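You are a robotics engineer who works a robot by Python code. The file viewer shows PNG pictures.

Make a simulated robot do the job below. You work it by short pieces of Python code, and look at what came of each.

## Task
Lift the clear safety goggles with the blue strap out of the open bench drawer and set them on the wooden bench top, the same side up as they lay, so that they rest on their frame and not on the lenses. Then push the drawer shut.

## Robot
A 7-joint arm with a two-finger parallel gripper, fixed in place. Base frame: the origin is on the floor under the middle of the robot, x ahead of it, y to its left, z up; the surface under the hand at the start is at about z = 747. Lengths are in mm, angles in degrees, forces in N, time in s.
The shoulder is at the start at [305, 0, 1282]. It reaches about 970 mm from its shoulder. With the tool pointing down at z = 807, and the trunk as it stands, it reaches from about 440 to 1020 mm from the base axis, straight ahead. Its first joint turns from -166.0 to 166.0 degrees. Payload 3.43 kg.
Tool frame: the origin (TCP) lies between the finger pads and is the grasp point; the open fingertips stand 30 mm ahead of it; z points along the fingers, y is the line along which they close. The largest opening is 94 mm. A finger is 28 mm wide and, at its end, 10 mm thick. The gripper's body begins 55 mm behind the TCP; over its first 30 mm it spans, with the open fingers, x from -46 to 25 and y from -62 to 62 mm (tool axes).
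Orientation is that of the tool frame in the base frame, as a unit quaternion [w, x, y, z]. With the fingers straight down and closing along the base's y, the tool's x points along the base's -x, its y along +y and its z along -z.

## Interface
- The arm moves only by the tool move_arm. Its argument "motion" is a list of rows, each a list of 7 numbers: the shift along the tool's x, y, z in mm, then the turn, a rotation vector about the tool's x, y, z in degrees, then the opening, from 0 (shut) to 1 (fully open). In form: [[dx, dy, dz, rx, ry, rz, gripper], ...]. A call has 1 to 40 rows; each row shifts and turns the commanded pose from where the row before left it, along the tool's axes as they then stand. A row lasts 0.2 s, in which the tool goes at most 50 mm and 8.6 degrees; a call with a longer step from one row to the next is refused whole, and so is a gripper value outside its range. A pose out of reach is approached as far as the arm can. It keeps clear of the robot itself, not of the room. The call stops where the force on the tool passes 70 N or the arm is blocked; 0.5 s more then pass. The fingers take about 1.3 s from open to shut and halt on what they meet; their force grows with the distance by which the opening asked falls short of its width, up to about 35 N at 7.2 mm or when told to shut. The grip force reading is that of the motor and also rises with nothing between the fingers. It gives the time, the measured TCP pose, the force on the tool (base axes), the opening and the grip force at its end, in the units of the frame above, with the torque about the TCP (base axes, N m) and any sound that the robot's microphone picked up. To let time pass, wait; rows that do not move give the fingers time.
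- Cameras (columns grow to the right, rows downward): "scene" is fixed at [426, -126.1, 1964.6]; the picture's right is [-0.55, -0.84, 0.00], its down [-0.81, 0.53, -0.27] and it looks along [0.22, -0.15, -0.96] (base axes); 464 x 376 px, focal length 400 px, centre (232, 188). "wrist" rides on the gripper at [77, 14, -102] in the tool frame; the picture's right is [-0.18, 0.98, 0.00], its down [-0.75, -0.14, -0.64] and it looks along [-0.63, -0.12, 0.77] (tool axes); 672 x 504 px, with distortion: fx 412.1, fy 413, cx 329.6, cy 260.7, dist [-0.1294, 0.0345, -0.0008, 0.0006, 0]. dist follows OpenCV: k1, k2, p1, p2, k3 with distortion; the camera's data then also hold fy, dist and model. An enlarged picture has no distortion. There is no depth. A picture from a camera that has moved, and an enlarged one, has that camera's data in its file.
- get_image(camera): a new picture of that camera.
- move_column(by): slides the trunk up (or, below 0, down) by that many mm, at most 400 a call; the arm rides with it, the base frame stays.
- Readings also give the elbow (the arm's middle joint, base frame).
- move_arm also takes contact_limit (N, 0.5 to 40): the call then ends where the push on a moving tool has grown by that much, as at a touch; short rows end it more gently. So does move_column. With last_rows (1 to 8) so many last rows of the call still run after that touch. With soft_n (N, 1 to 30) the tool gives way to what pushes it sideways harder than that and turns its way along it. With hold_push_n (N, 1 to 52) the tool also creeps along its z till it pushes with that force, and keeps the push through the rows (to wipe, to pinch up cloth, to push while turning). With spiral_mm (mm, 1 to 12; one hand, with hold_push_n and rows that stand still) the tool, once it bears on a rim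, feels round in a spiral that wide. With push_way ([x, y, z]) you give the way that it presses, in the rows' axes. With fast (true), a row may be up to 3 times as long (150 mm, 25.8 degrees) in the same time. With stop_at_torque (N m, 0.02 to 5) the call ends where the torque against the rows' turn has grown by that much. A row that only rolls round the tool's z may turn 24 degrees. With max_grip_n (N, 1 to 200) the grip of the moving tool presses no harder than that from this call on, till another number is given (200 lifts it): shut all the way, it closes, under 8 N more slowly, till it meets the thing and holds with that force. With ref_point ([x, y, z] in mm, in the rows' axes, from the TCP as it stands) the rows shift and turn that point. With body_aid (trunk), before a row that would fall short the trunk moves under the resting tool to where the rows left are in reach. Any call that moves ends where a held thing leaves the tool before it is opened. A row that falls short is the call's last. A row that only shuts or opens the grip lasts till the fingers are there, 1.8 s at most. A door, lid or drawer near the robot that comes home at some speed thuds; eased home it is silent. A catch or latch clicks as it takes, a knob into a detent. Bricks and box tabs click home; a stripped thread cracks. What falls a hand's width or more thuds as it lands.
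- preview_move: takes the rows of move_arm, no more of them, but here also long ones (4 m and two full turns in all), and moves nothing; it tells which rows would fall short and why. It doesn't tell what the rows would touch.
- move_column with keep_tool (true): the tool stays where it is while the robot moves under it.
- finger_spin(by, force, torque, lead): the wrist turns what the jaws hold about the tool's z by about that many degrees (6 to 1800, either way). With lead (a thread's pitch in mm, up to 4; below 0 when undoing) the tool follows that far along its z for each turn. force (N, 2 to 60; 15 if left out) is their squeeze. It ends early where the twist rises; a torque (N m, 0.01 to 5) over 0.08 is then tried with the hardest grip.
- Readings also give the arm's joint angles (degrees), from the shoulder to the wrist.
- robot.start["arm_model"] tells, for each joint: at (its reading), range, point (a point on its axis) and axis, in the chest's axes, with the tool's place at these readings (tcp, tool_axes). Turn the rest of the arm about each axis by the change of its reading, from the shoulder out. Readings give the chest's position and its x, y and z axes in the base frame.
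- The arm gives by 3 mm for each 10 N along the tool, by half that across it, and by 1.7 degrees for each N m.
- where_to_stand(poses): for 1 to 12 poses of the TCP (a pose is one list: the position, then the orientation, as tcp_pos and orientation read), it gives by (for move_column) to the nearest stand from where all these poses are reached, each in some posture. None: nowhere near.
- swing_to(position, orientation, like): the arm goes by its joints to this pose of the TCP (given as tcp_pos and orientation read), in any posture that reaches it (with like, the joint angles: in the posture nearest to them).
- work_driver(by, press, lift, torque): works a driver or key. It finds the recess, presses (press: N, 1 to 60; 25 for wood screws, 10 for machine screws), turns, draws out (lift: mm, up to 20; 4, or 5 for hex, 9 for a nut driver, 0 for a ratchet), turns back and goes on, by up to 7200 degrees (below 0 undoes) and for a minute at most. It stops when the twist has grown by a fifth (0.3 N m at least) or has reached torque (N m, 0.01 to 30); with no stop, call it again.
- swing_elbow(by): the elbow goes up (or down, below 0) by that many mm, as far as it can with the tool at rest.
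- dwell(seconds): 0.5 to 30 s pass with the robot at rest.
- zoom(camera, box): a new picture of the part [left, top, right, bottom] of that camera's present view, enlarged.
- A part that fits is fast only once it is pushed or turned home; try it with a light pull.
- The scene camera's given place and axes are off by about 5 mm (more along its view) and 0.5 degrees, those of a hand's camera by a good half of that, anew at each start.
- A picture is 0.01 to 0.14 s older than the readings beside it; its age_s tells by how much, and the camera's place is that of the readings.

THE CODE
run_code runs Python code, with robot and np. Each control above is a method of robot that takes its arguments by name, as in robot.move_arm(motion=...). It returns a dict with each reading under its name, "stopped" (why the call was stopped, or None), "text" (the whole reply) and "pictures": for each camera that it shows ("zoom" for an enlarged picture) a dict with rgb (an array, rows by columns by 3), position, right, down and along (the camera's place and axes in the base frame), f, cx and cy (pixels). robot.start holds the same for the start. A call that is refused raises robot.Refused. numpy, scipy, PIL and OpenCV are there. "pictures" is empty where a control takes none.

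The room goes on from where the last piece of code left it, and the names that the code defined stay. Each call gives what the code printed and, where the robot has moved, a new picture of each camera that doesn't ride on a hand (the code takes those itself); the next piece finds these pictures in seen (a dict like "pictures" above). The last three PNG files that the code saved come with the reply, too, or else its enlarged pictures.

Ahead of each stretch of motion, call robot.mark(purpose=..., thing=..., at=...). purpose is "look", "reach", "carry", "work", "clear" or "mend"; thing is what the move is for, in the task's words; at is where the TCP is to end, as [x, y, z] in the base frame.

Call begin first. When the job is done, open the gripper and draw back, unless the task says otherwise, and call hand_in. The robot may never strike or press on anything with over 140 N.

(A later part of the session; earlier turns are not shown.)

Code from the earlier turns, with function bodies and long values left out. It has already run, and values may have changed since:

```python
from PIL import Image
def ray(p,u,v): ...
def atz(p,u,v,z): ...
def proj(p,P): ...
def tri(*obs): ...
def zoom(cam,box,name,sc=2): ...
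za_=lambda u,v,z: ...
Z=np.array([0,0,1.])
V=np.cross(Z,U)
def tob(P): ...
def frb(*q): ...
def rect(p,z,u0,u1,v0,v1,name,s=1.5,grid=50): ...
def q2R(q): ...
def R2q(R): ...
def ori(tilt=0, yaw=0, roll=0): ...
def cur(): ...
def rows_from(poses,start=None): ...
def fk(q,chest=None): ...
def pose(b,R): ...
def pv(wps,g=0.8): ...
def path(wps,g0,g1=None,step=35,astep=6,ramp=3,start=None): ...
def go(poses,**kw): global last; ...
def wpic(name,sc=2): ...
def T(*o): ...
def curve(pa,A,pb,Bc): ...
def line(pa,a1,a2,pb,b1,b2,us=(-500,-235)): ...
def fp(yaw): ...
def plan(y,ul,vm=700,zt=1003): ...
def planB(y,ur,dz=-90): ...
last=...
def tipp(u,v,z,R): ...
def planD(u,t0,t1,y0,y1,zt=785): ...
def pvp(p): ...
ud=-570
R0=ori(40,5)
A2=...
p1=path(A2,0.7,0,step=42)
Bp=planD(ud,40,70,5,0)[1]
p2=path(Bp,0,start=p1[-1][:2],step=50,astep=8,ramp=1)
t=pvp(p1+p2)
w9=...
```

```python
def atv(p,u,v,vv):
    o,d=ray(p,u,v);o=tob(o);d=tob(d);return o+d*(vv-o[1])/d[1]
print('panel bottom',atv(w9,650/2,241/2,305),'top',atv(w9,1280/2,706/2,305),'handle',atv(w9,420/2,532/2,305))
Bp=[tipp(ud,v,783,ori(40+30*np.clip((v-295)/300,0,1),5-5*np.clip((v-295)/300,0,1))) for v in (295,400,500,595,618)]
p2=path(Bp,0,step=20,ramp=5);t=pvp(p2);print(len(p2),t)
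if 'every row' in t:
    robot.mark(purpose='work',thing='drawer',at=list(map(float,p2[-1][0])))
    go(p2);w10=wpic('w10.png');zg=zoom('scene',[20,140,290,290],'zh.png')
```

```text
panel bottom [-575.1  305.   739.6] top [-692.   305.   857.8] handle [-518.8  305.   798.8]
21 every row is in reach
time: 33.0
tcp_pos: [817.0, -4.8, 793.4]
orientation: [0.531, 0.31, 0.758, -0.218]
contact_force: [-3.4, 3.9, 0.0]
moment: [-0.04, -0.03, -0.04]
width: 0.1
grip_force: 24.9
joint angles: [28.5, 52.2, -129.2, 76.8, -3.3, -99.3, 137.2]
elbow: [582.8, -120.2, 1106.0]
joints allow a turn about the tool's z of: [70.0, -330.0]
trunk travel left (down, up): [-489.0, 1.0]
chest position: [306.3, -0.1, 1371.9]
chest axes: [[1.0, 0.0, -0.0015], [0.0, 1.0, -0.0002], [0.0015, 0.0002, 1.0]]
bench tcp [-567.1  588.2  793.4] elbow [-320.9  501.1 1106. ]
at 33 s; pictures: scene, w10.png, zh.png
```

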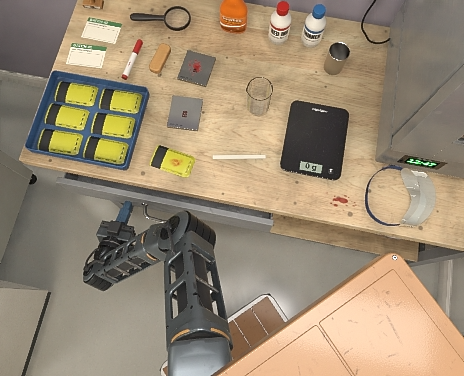

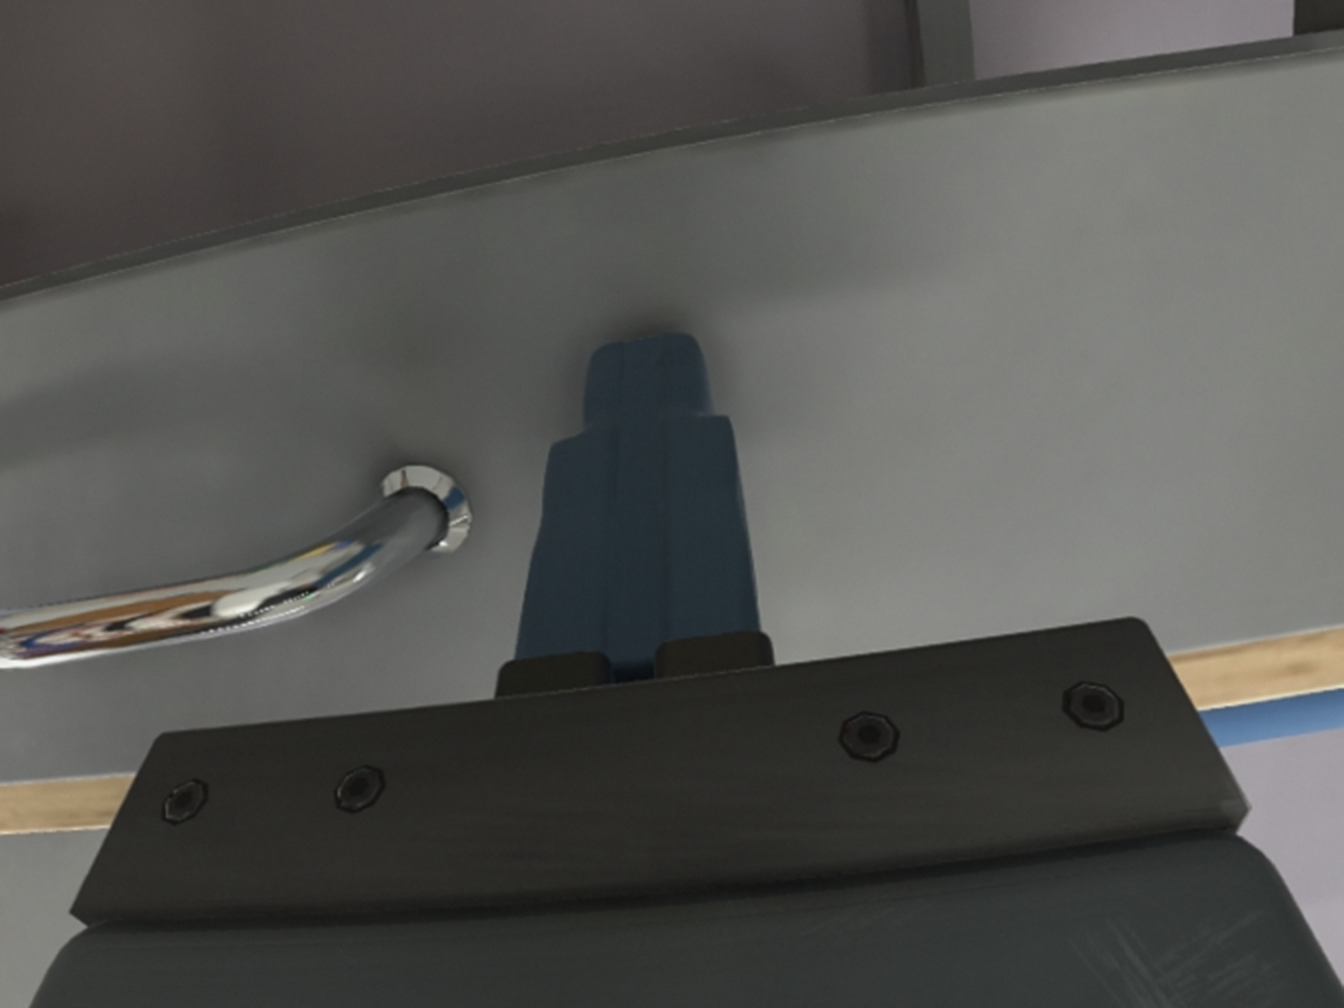

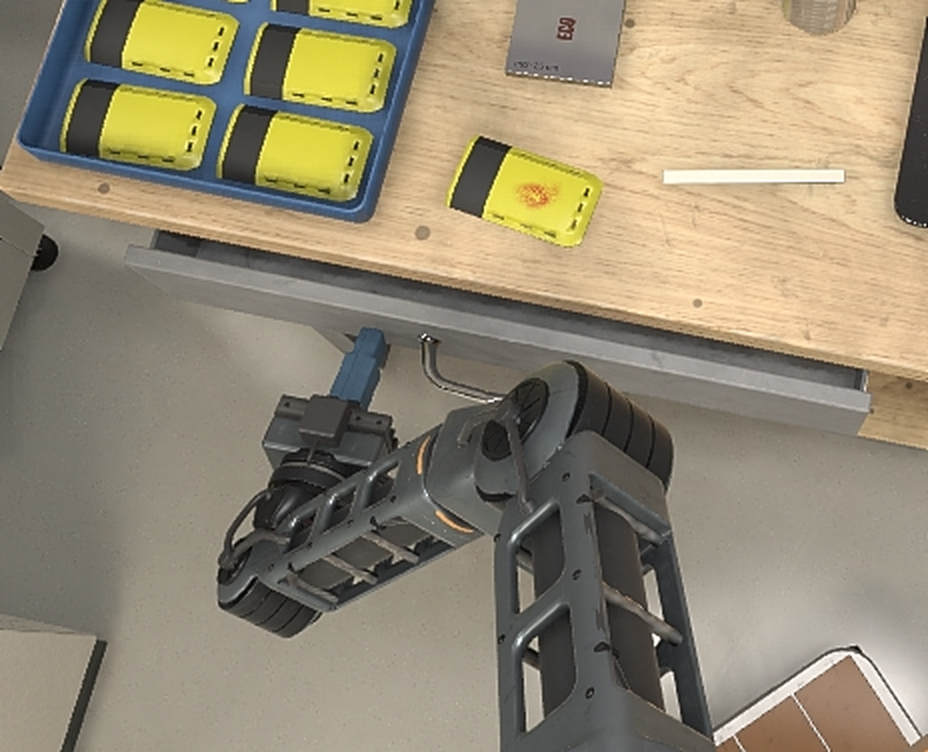

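```python
P,R=cur()
p3=[(P+V*4*(i+1),R,0) for i in range(22)];t=pvp(p3);print(t)
if 'every row' in t:
    robot.mark(purpose='work',thing='drawer',at=list(map(float,P+V*50)))
    go(p3,contact_limit=14);print(tob(last['contact_force']),tob(cur()[0]+30*cur()[1][:,2]));w11=wpic('w11.png');zg=zoom('scene',[20,140,290,290],'zh.png')
```

```text
every row is in reach
time: 37.9
tcp_pos: [881.6, -67.5, 792.2]
orientation: [0.53, 0.311, 0.759, -0.218]
contact_force: [0.6, -0.4, -1.2]
moment: [-0.02, -0.02, 0.0]
width: 0.1
grip_force: 24.9
joint angles: [31.7, 53.8, -126.4, 68.2, -5.1, -87.2, 133.6]
elbow: [589.0, -137.2, 1118.6]
joints allow a turn about the tool's z of: [70.0, -320.0]
trunk travel left (down, up): [-489.0, 1.0]
chest position: [306.2, -1.3, 1371.4]
chest axes: [[1.0, 0.0, -0.0016], [0.0, 1.0, 0.0], [0.0016, 0.0, 1.0]]
heard: click
bench tcp [-567.3  678.2  792.2] elbow [-313.1  517.4 1118.6]
[-0.1  0.7 -1.2] [-567.1  706.4  781.9]
at 38 s; pictures: scene, w11.png, zh.png
```

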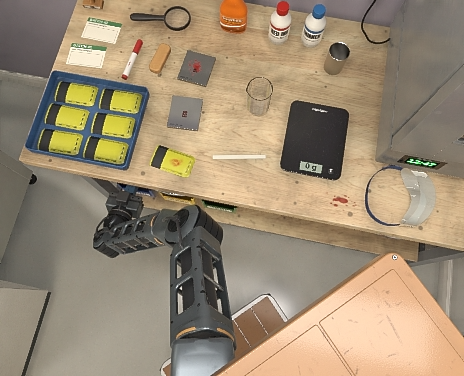

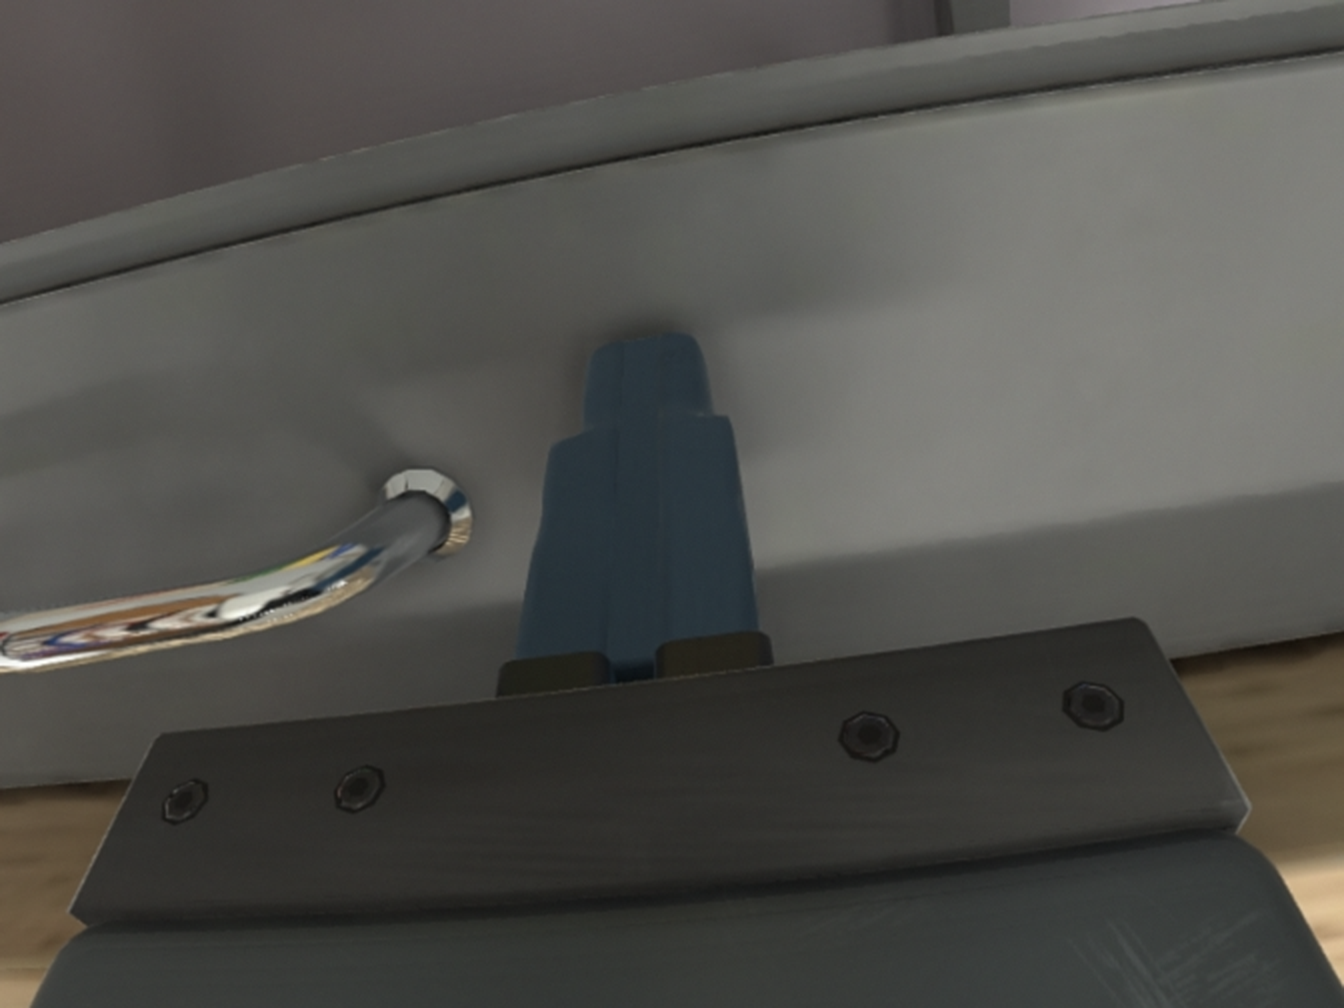

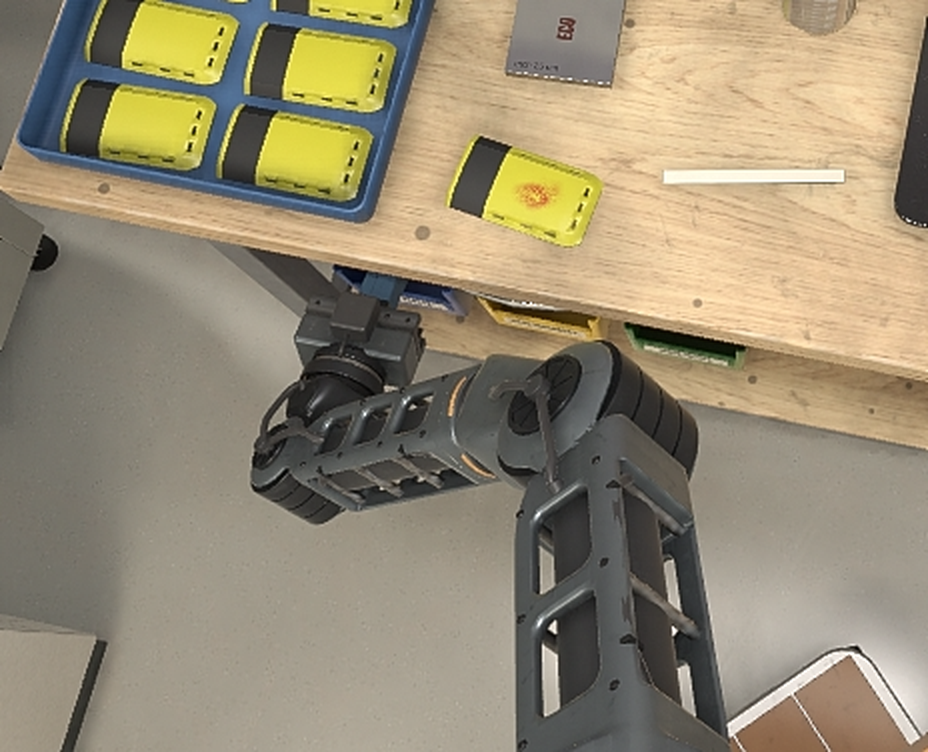

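```python
P,R=cur()
p3=[(P+V*1.5*(i+1),R,0) for i in range(8)]
robot.mark(purpose='work',thing='drawer',at=list(map(float,P+V*3)))
go(p3,contact_limit=11);print(tob(last['contact_force']),tob(cur()[0]+30*cur()[1][:,2]));w12=wpic('w12.png')
```

```text
time: 39.5
tcp_pos: [881.6, -67.5, 792.7]
orientation: [0.53, 0.311, 0.759, -0.218]
contact_force: [-0.8, 1.3, 0.7]
moment: [0.02, -0.01, 0.01]
width: 0.1
grip_force: 24.4
joint angles: [31.9, 53.7, -126.1, 68.3, -5.4, -87.3, 133.4]
elbow: [589.9, -135.4, 1112.5]
joints allow a turn about the tool's z of: [70.0, -320.0]
trunk travel left (down, up): [-489.0, 1.0]
chest position: [306.2, -1.4, 1371.4]
chest axes: [[1.0, -0.0001, -0.0016], [0.0001, 1.0, 0.0], [0.0016, 0.0, 1.0]]
stopped in row 5: the force on the tool changed by as much as was asked; the commanded pose now lies on the row's line, as far along as the tool got
bench tcp [-567.3  678.2  792.7] elbow [-315.   516.8 1112.5]
[-0.4 -1.5  0.7] [-567.1  706.4  782.4]
at 40 s; pictures: scene, w12.png
```

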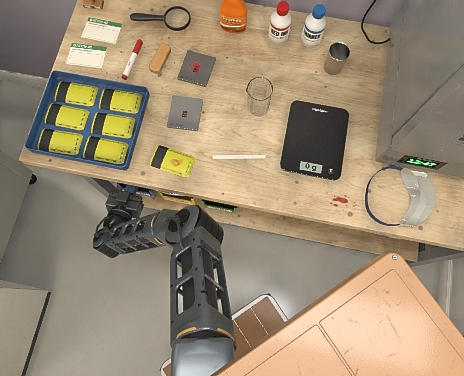

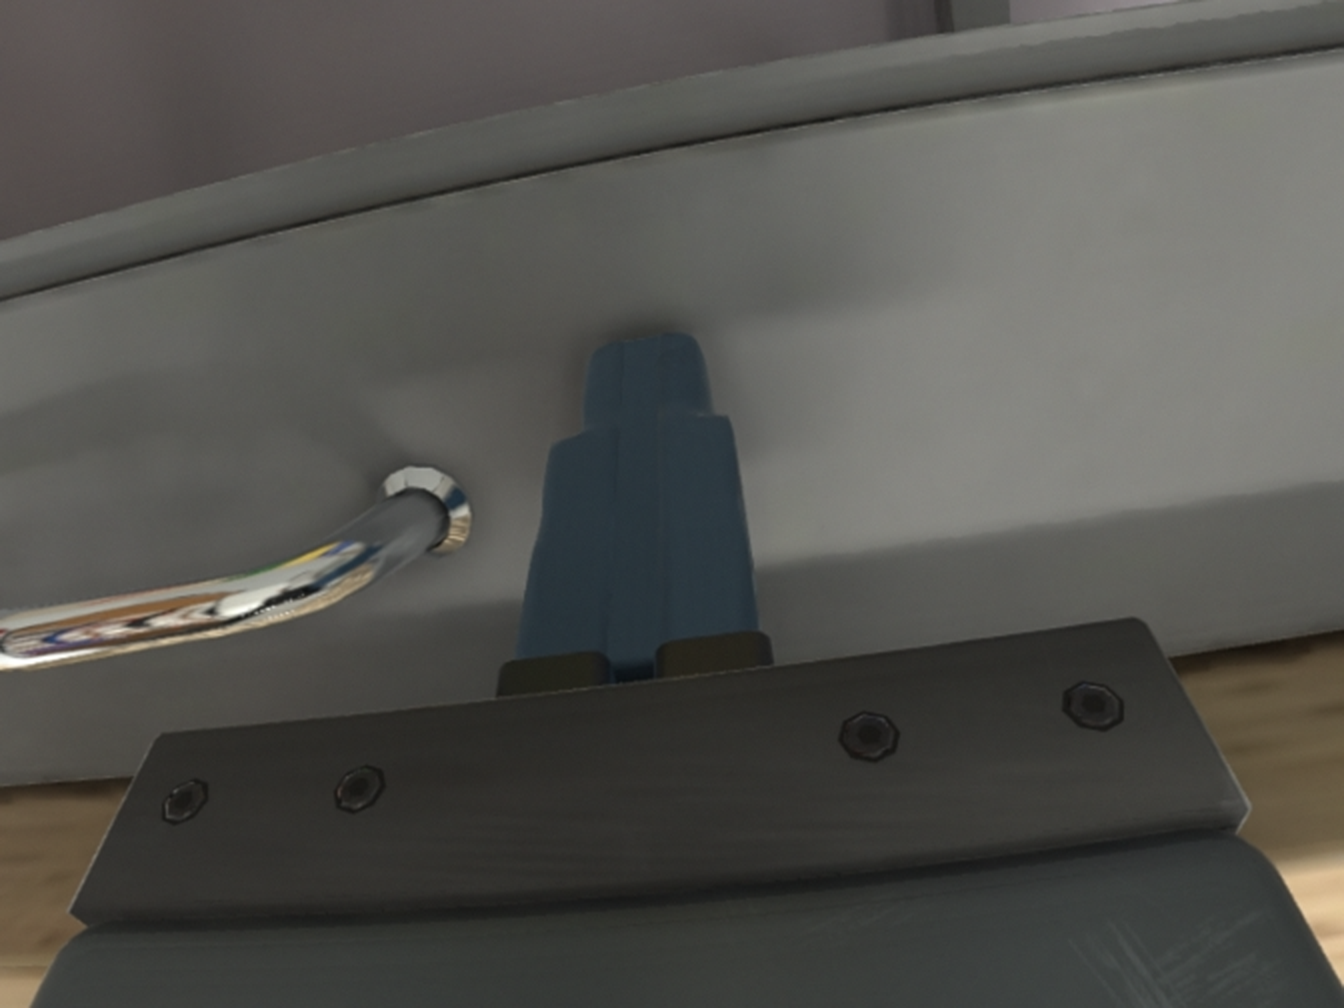

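```python
P,R=cur()
p4=[(P-V*d+Z*h,R,g) for d,h,g in [(10,0,0),(30,2,0),(55,6,0),(80,13,0.2),(105,22,0.4),(128,32,0.6),(145,40,0.8),(153,44,1.0)]]
t=pvp(p4);print(t)
if 'every row' in t:
    robot.mark(purpose='clear',thing='drawer',at=list(map(float,p4[-1][0])))
    go(p4);w13=wpic('w13.png')
    sf=robot.get_image(camera='scene')['pictures']['scene'];Image.fromarray(sf['rgb']).resize((1392,1128),Image.LANCZOS).save('sf.png')
    zoom('scene',[340,140,464,250],'zh.png')
    print('handle foot expected at',2*proj(w13,frb(atv(w12,426/2,510/2,709))))
```

```text
every row is in reach
time: 41.6
tcp_pos: [772.6, 37.4, 837.4]
orientation: [0.531, 0.309, 0.759, -0.216]
contact_force: [0.1, -0.1, -0.4]
moment: [0.02, 0.02, -0.03]
width: 92.5
grip_force: 1.7
joint angles: [30.9, 51.0, -127.1, 90.0, -6.9, -111.1, 132.7]
elbow: [575.5, -126.5, 1103.4]
joints allow a turn about the tool's z of: [80.0, -330.0]
trunk travel left (down, up): [-489.0, 1.0]
chest position: [307.7, 0.2, 1373.0]
chest axes: [[1.0, 0.0, -0.0015], [0.0, 1.0, -0.0001], [0.0015, 0.0001, 1.0]]
bench tcp [-566.3  526.9  837.4] elbow [-311.3  500.3 1103.4]
handle foot expected at [535.7 253.9]
at 42 s; pictures: scene, w13.png, sf.png, zh.png
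```

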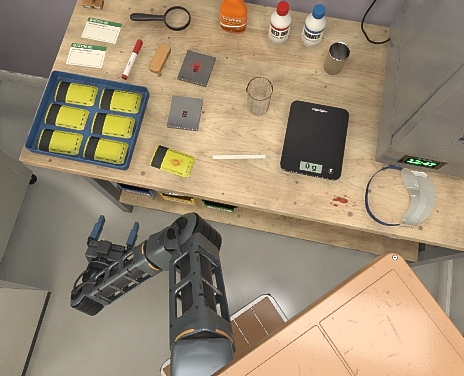

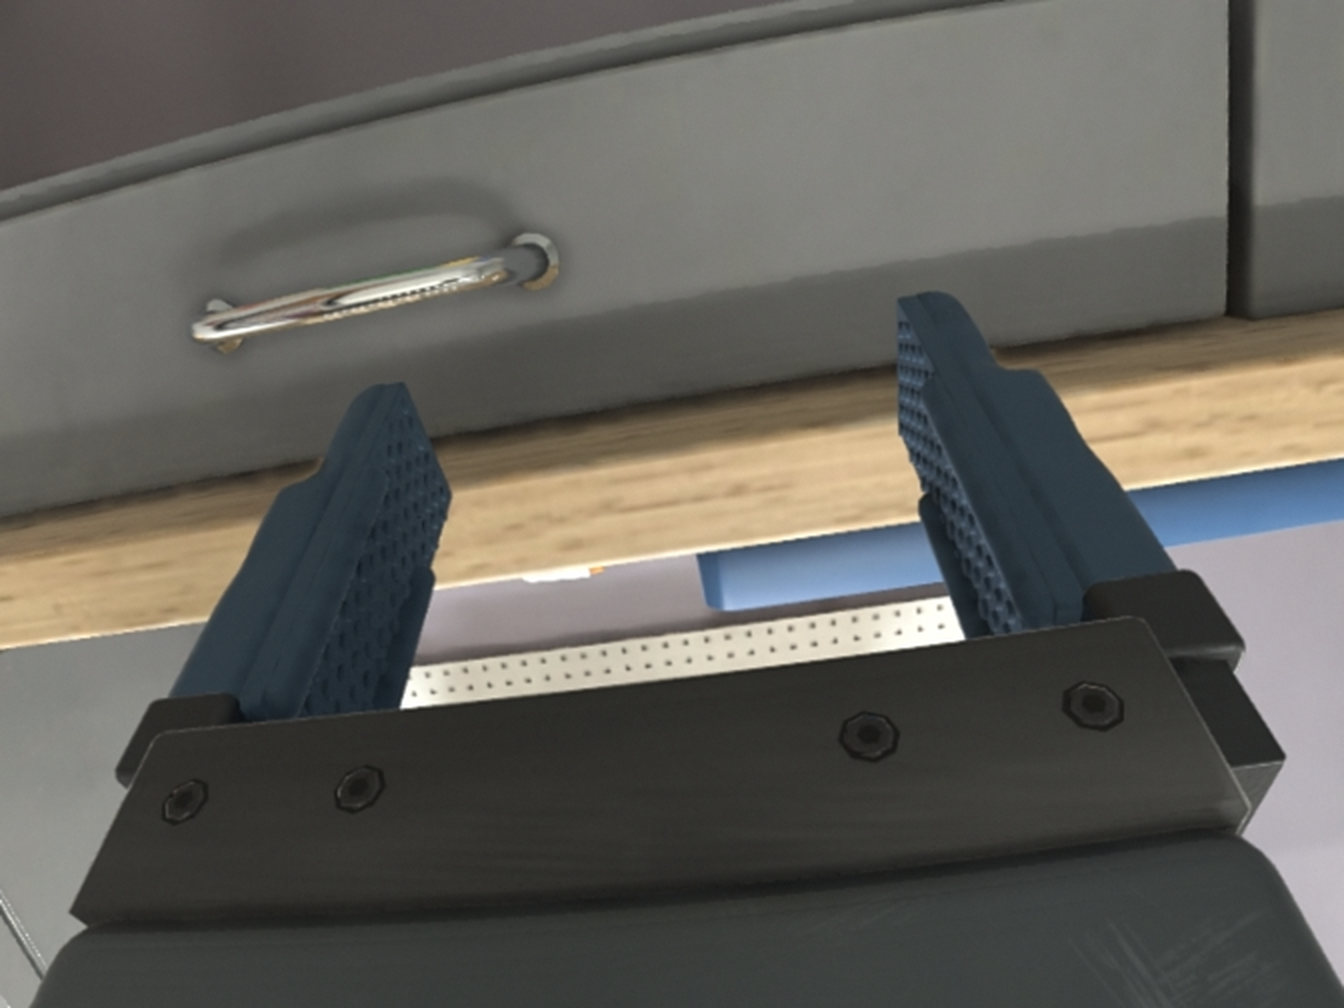

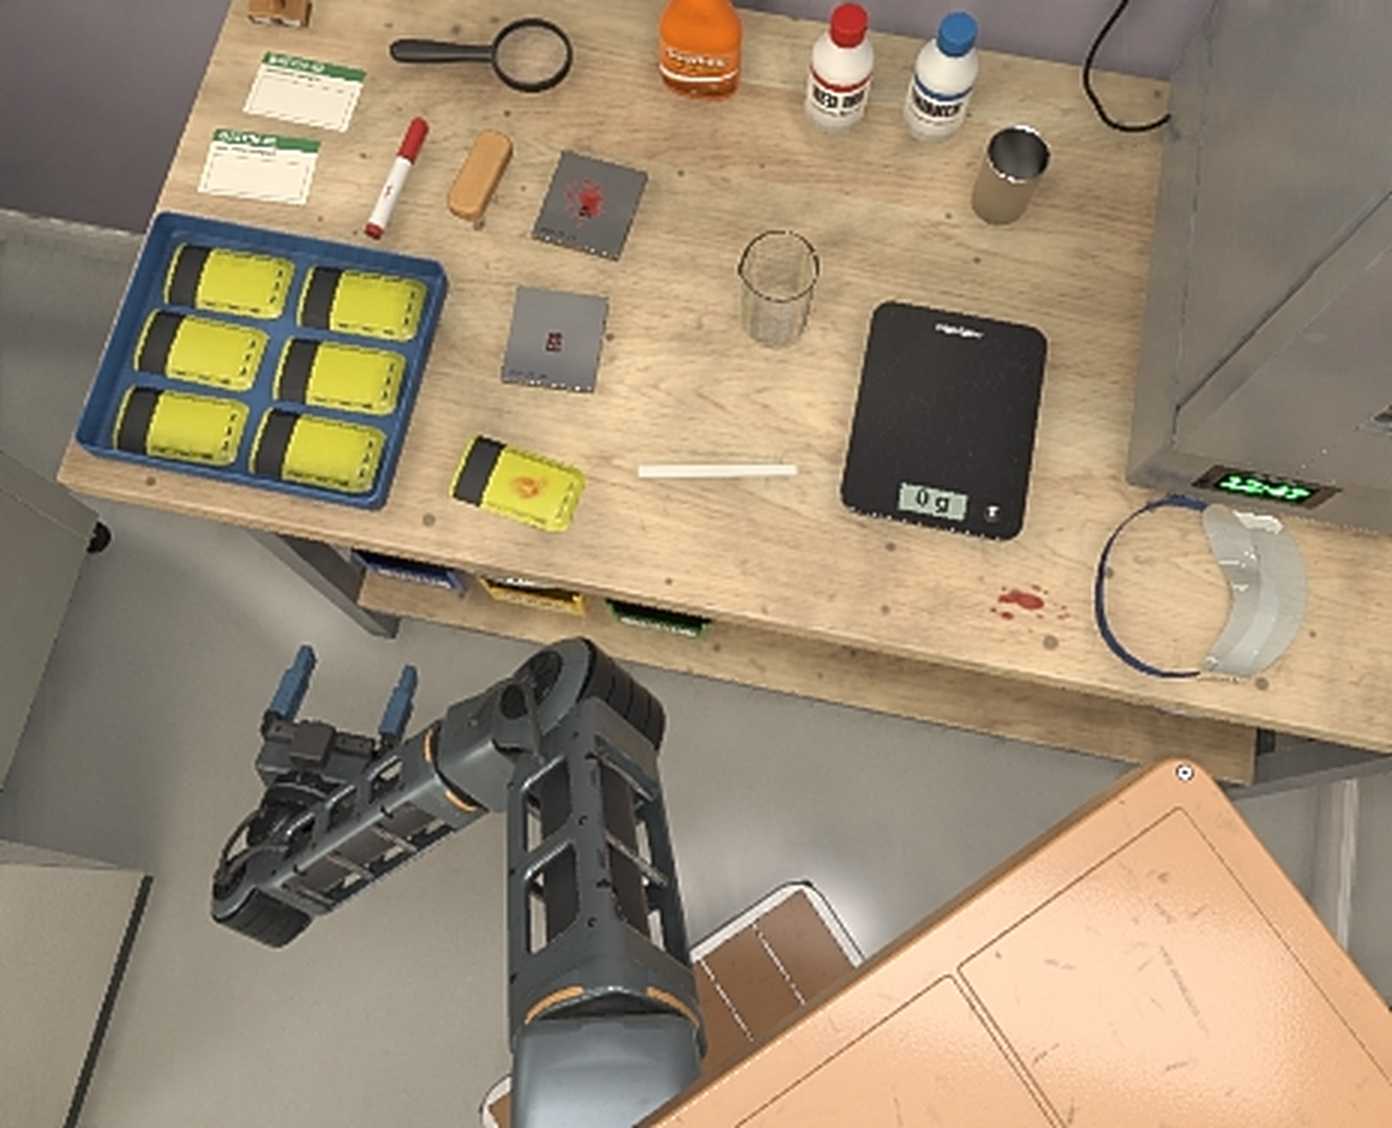

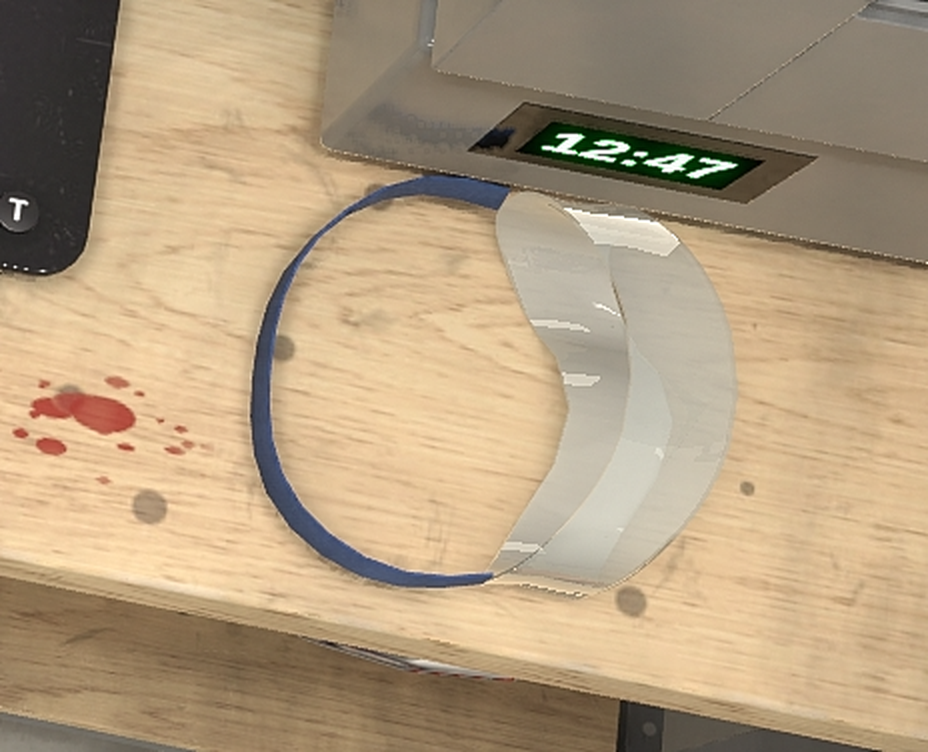

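Request:
hand_in()

```text
Handed in.
```

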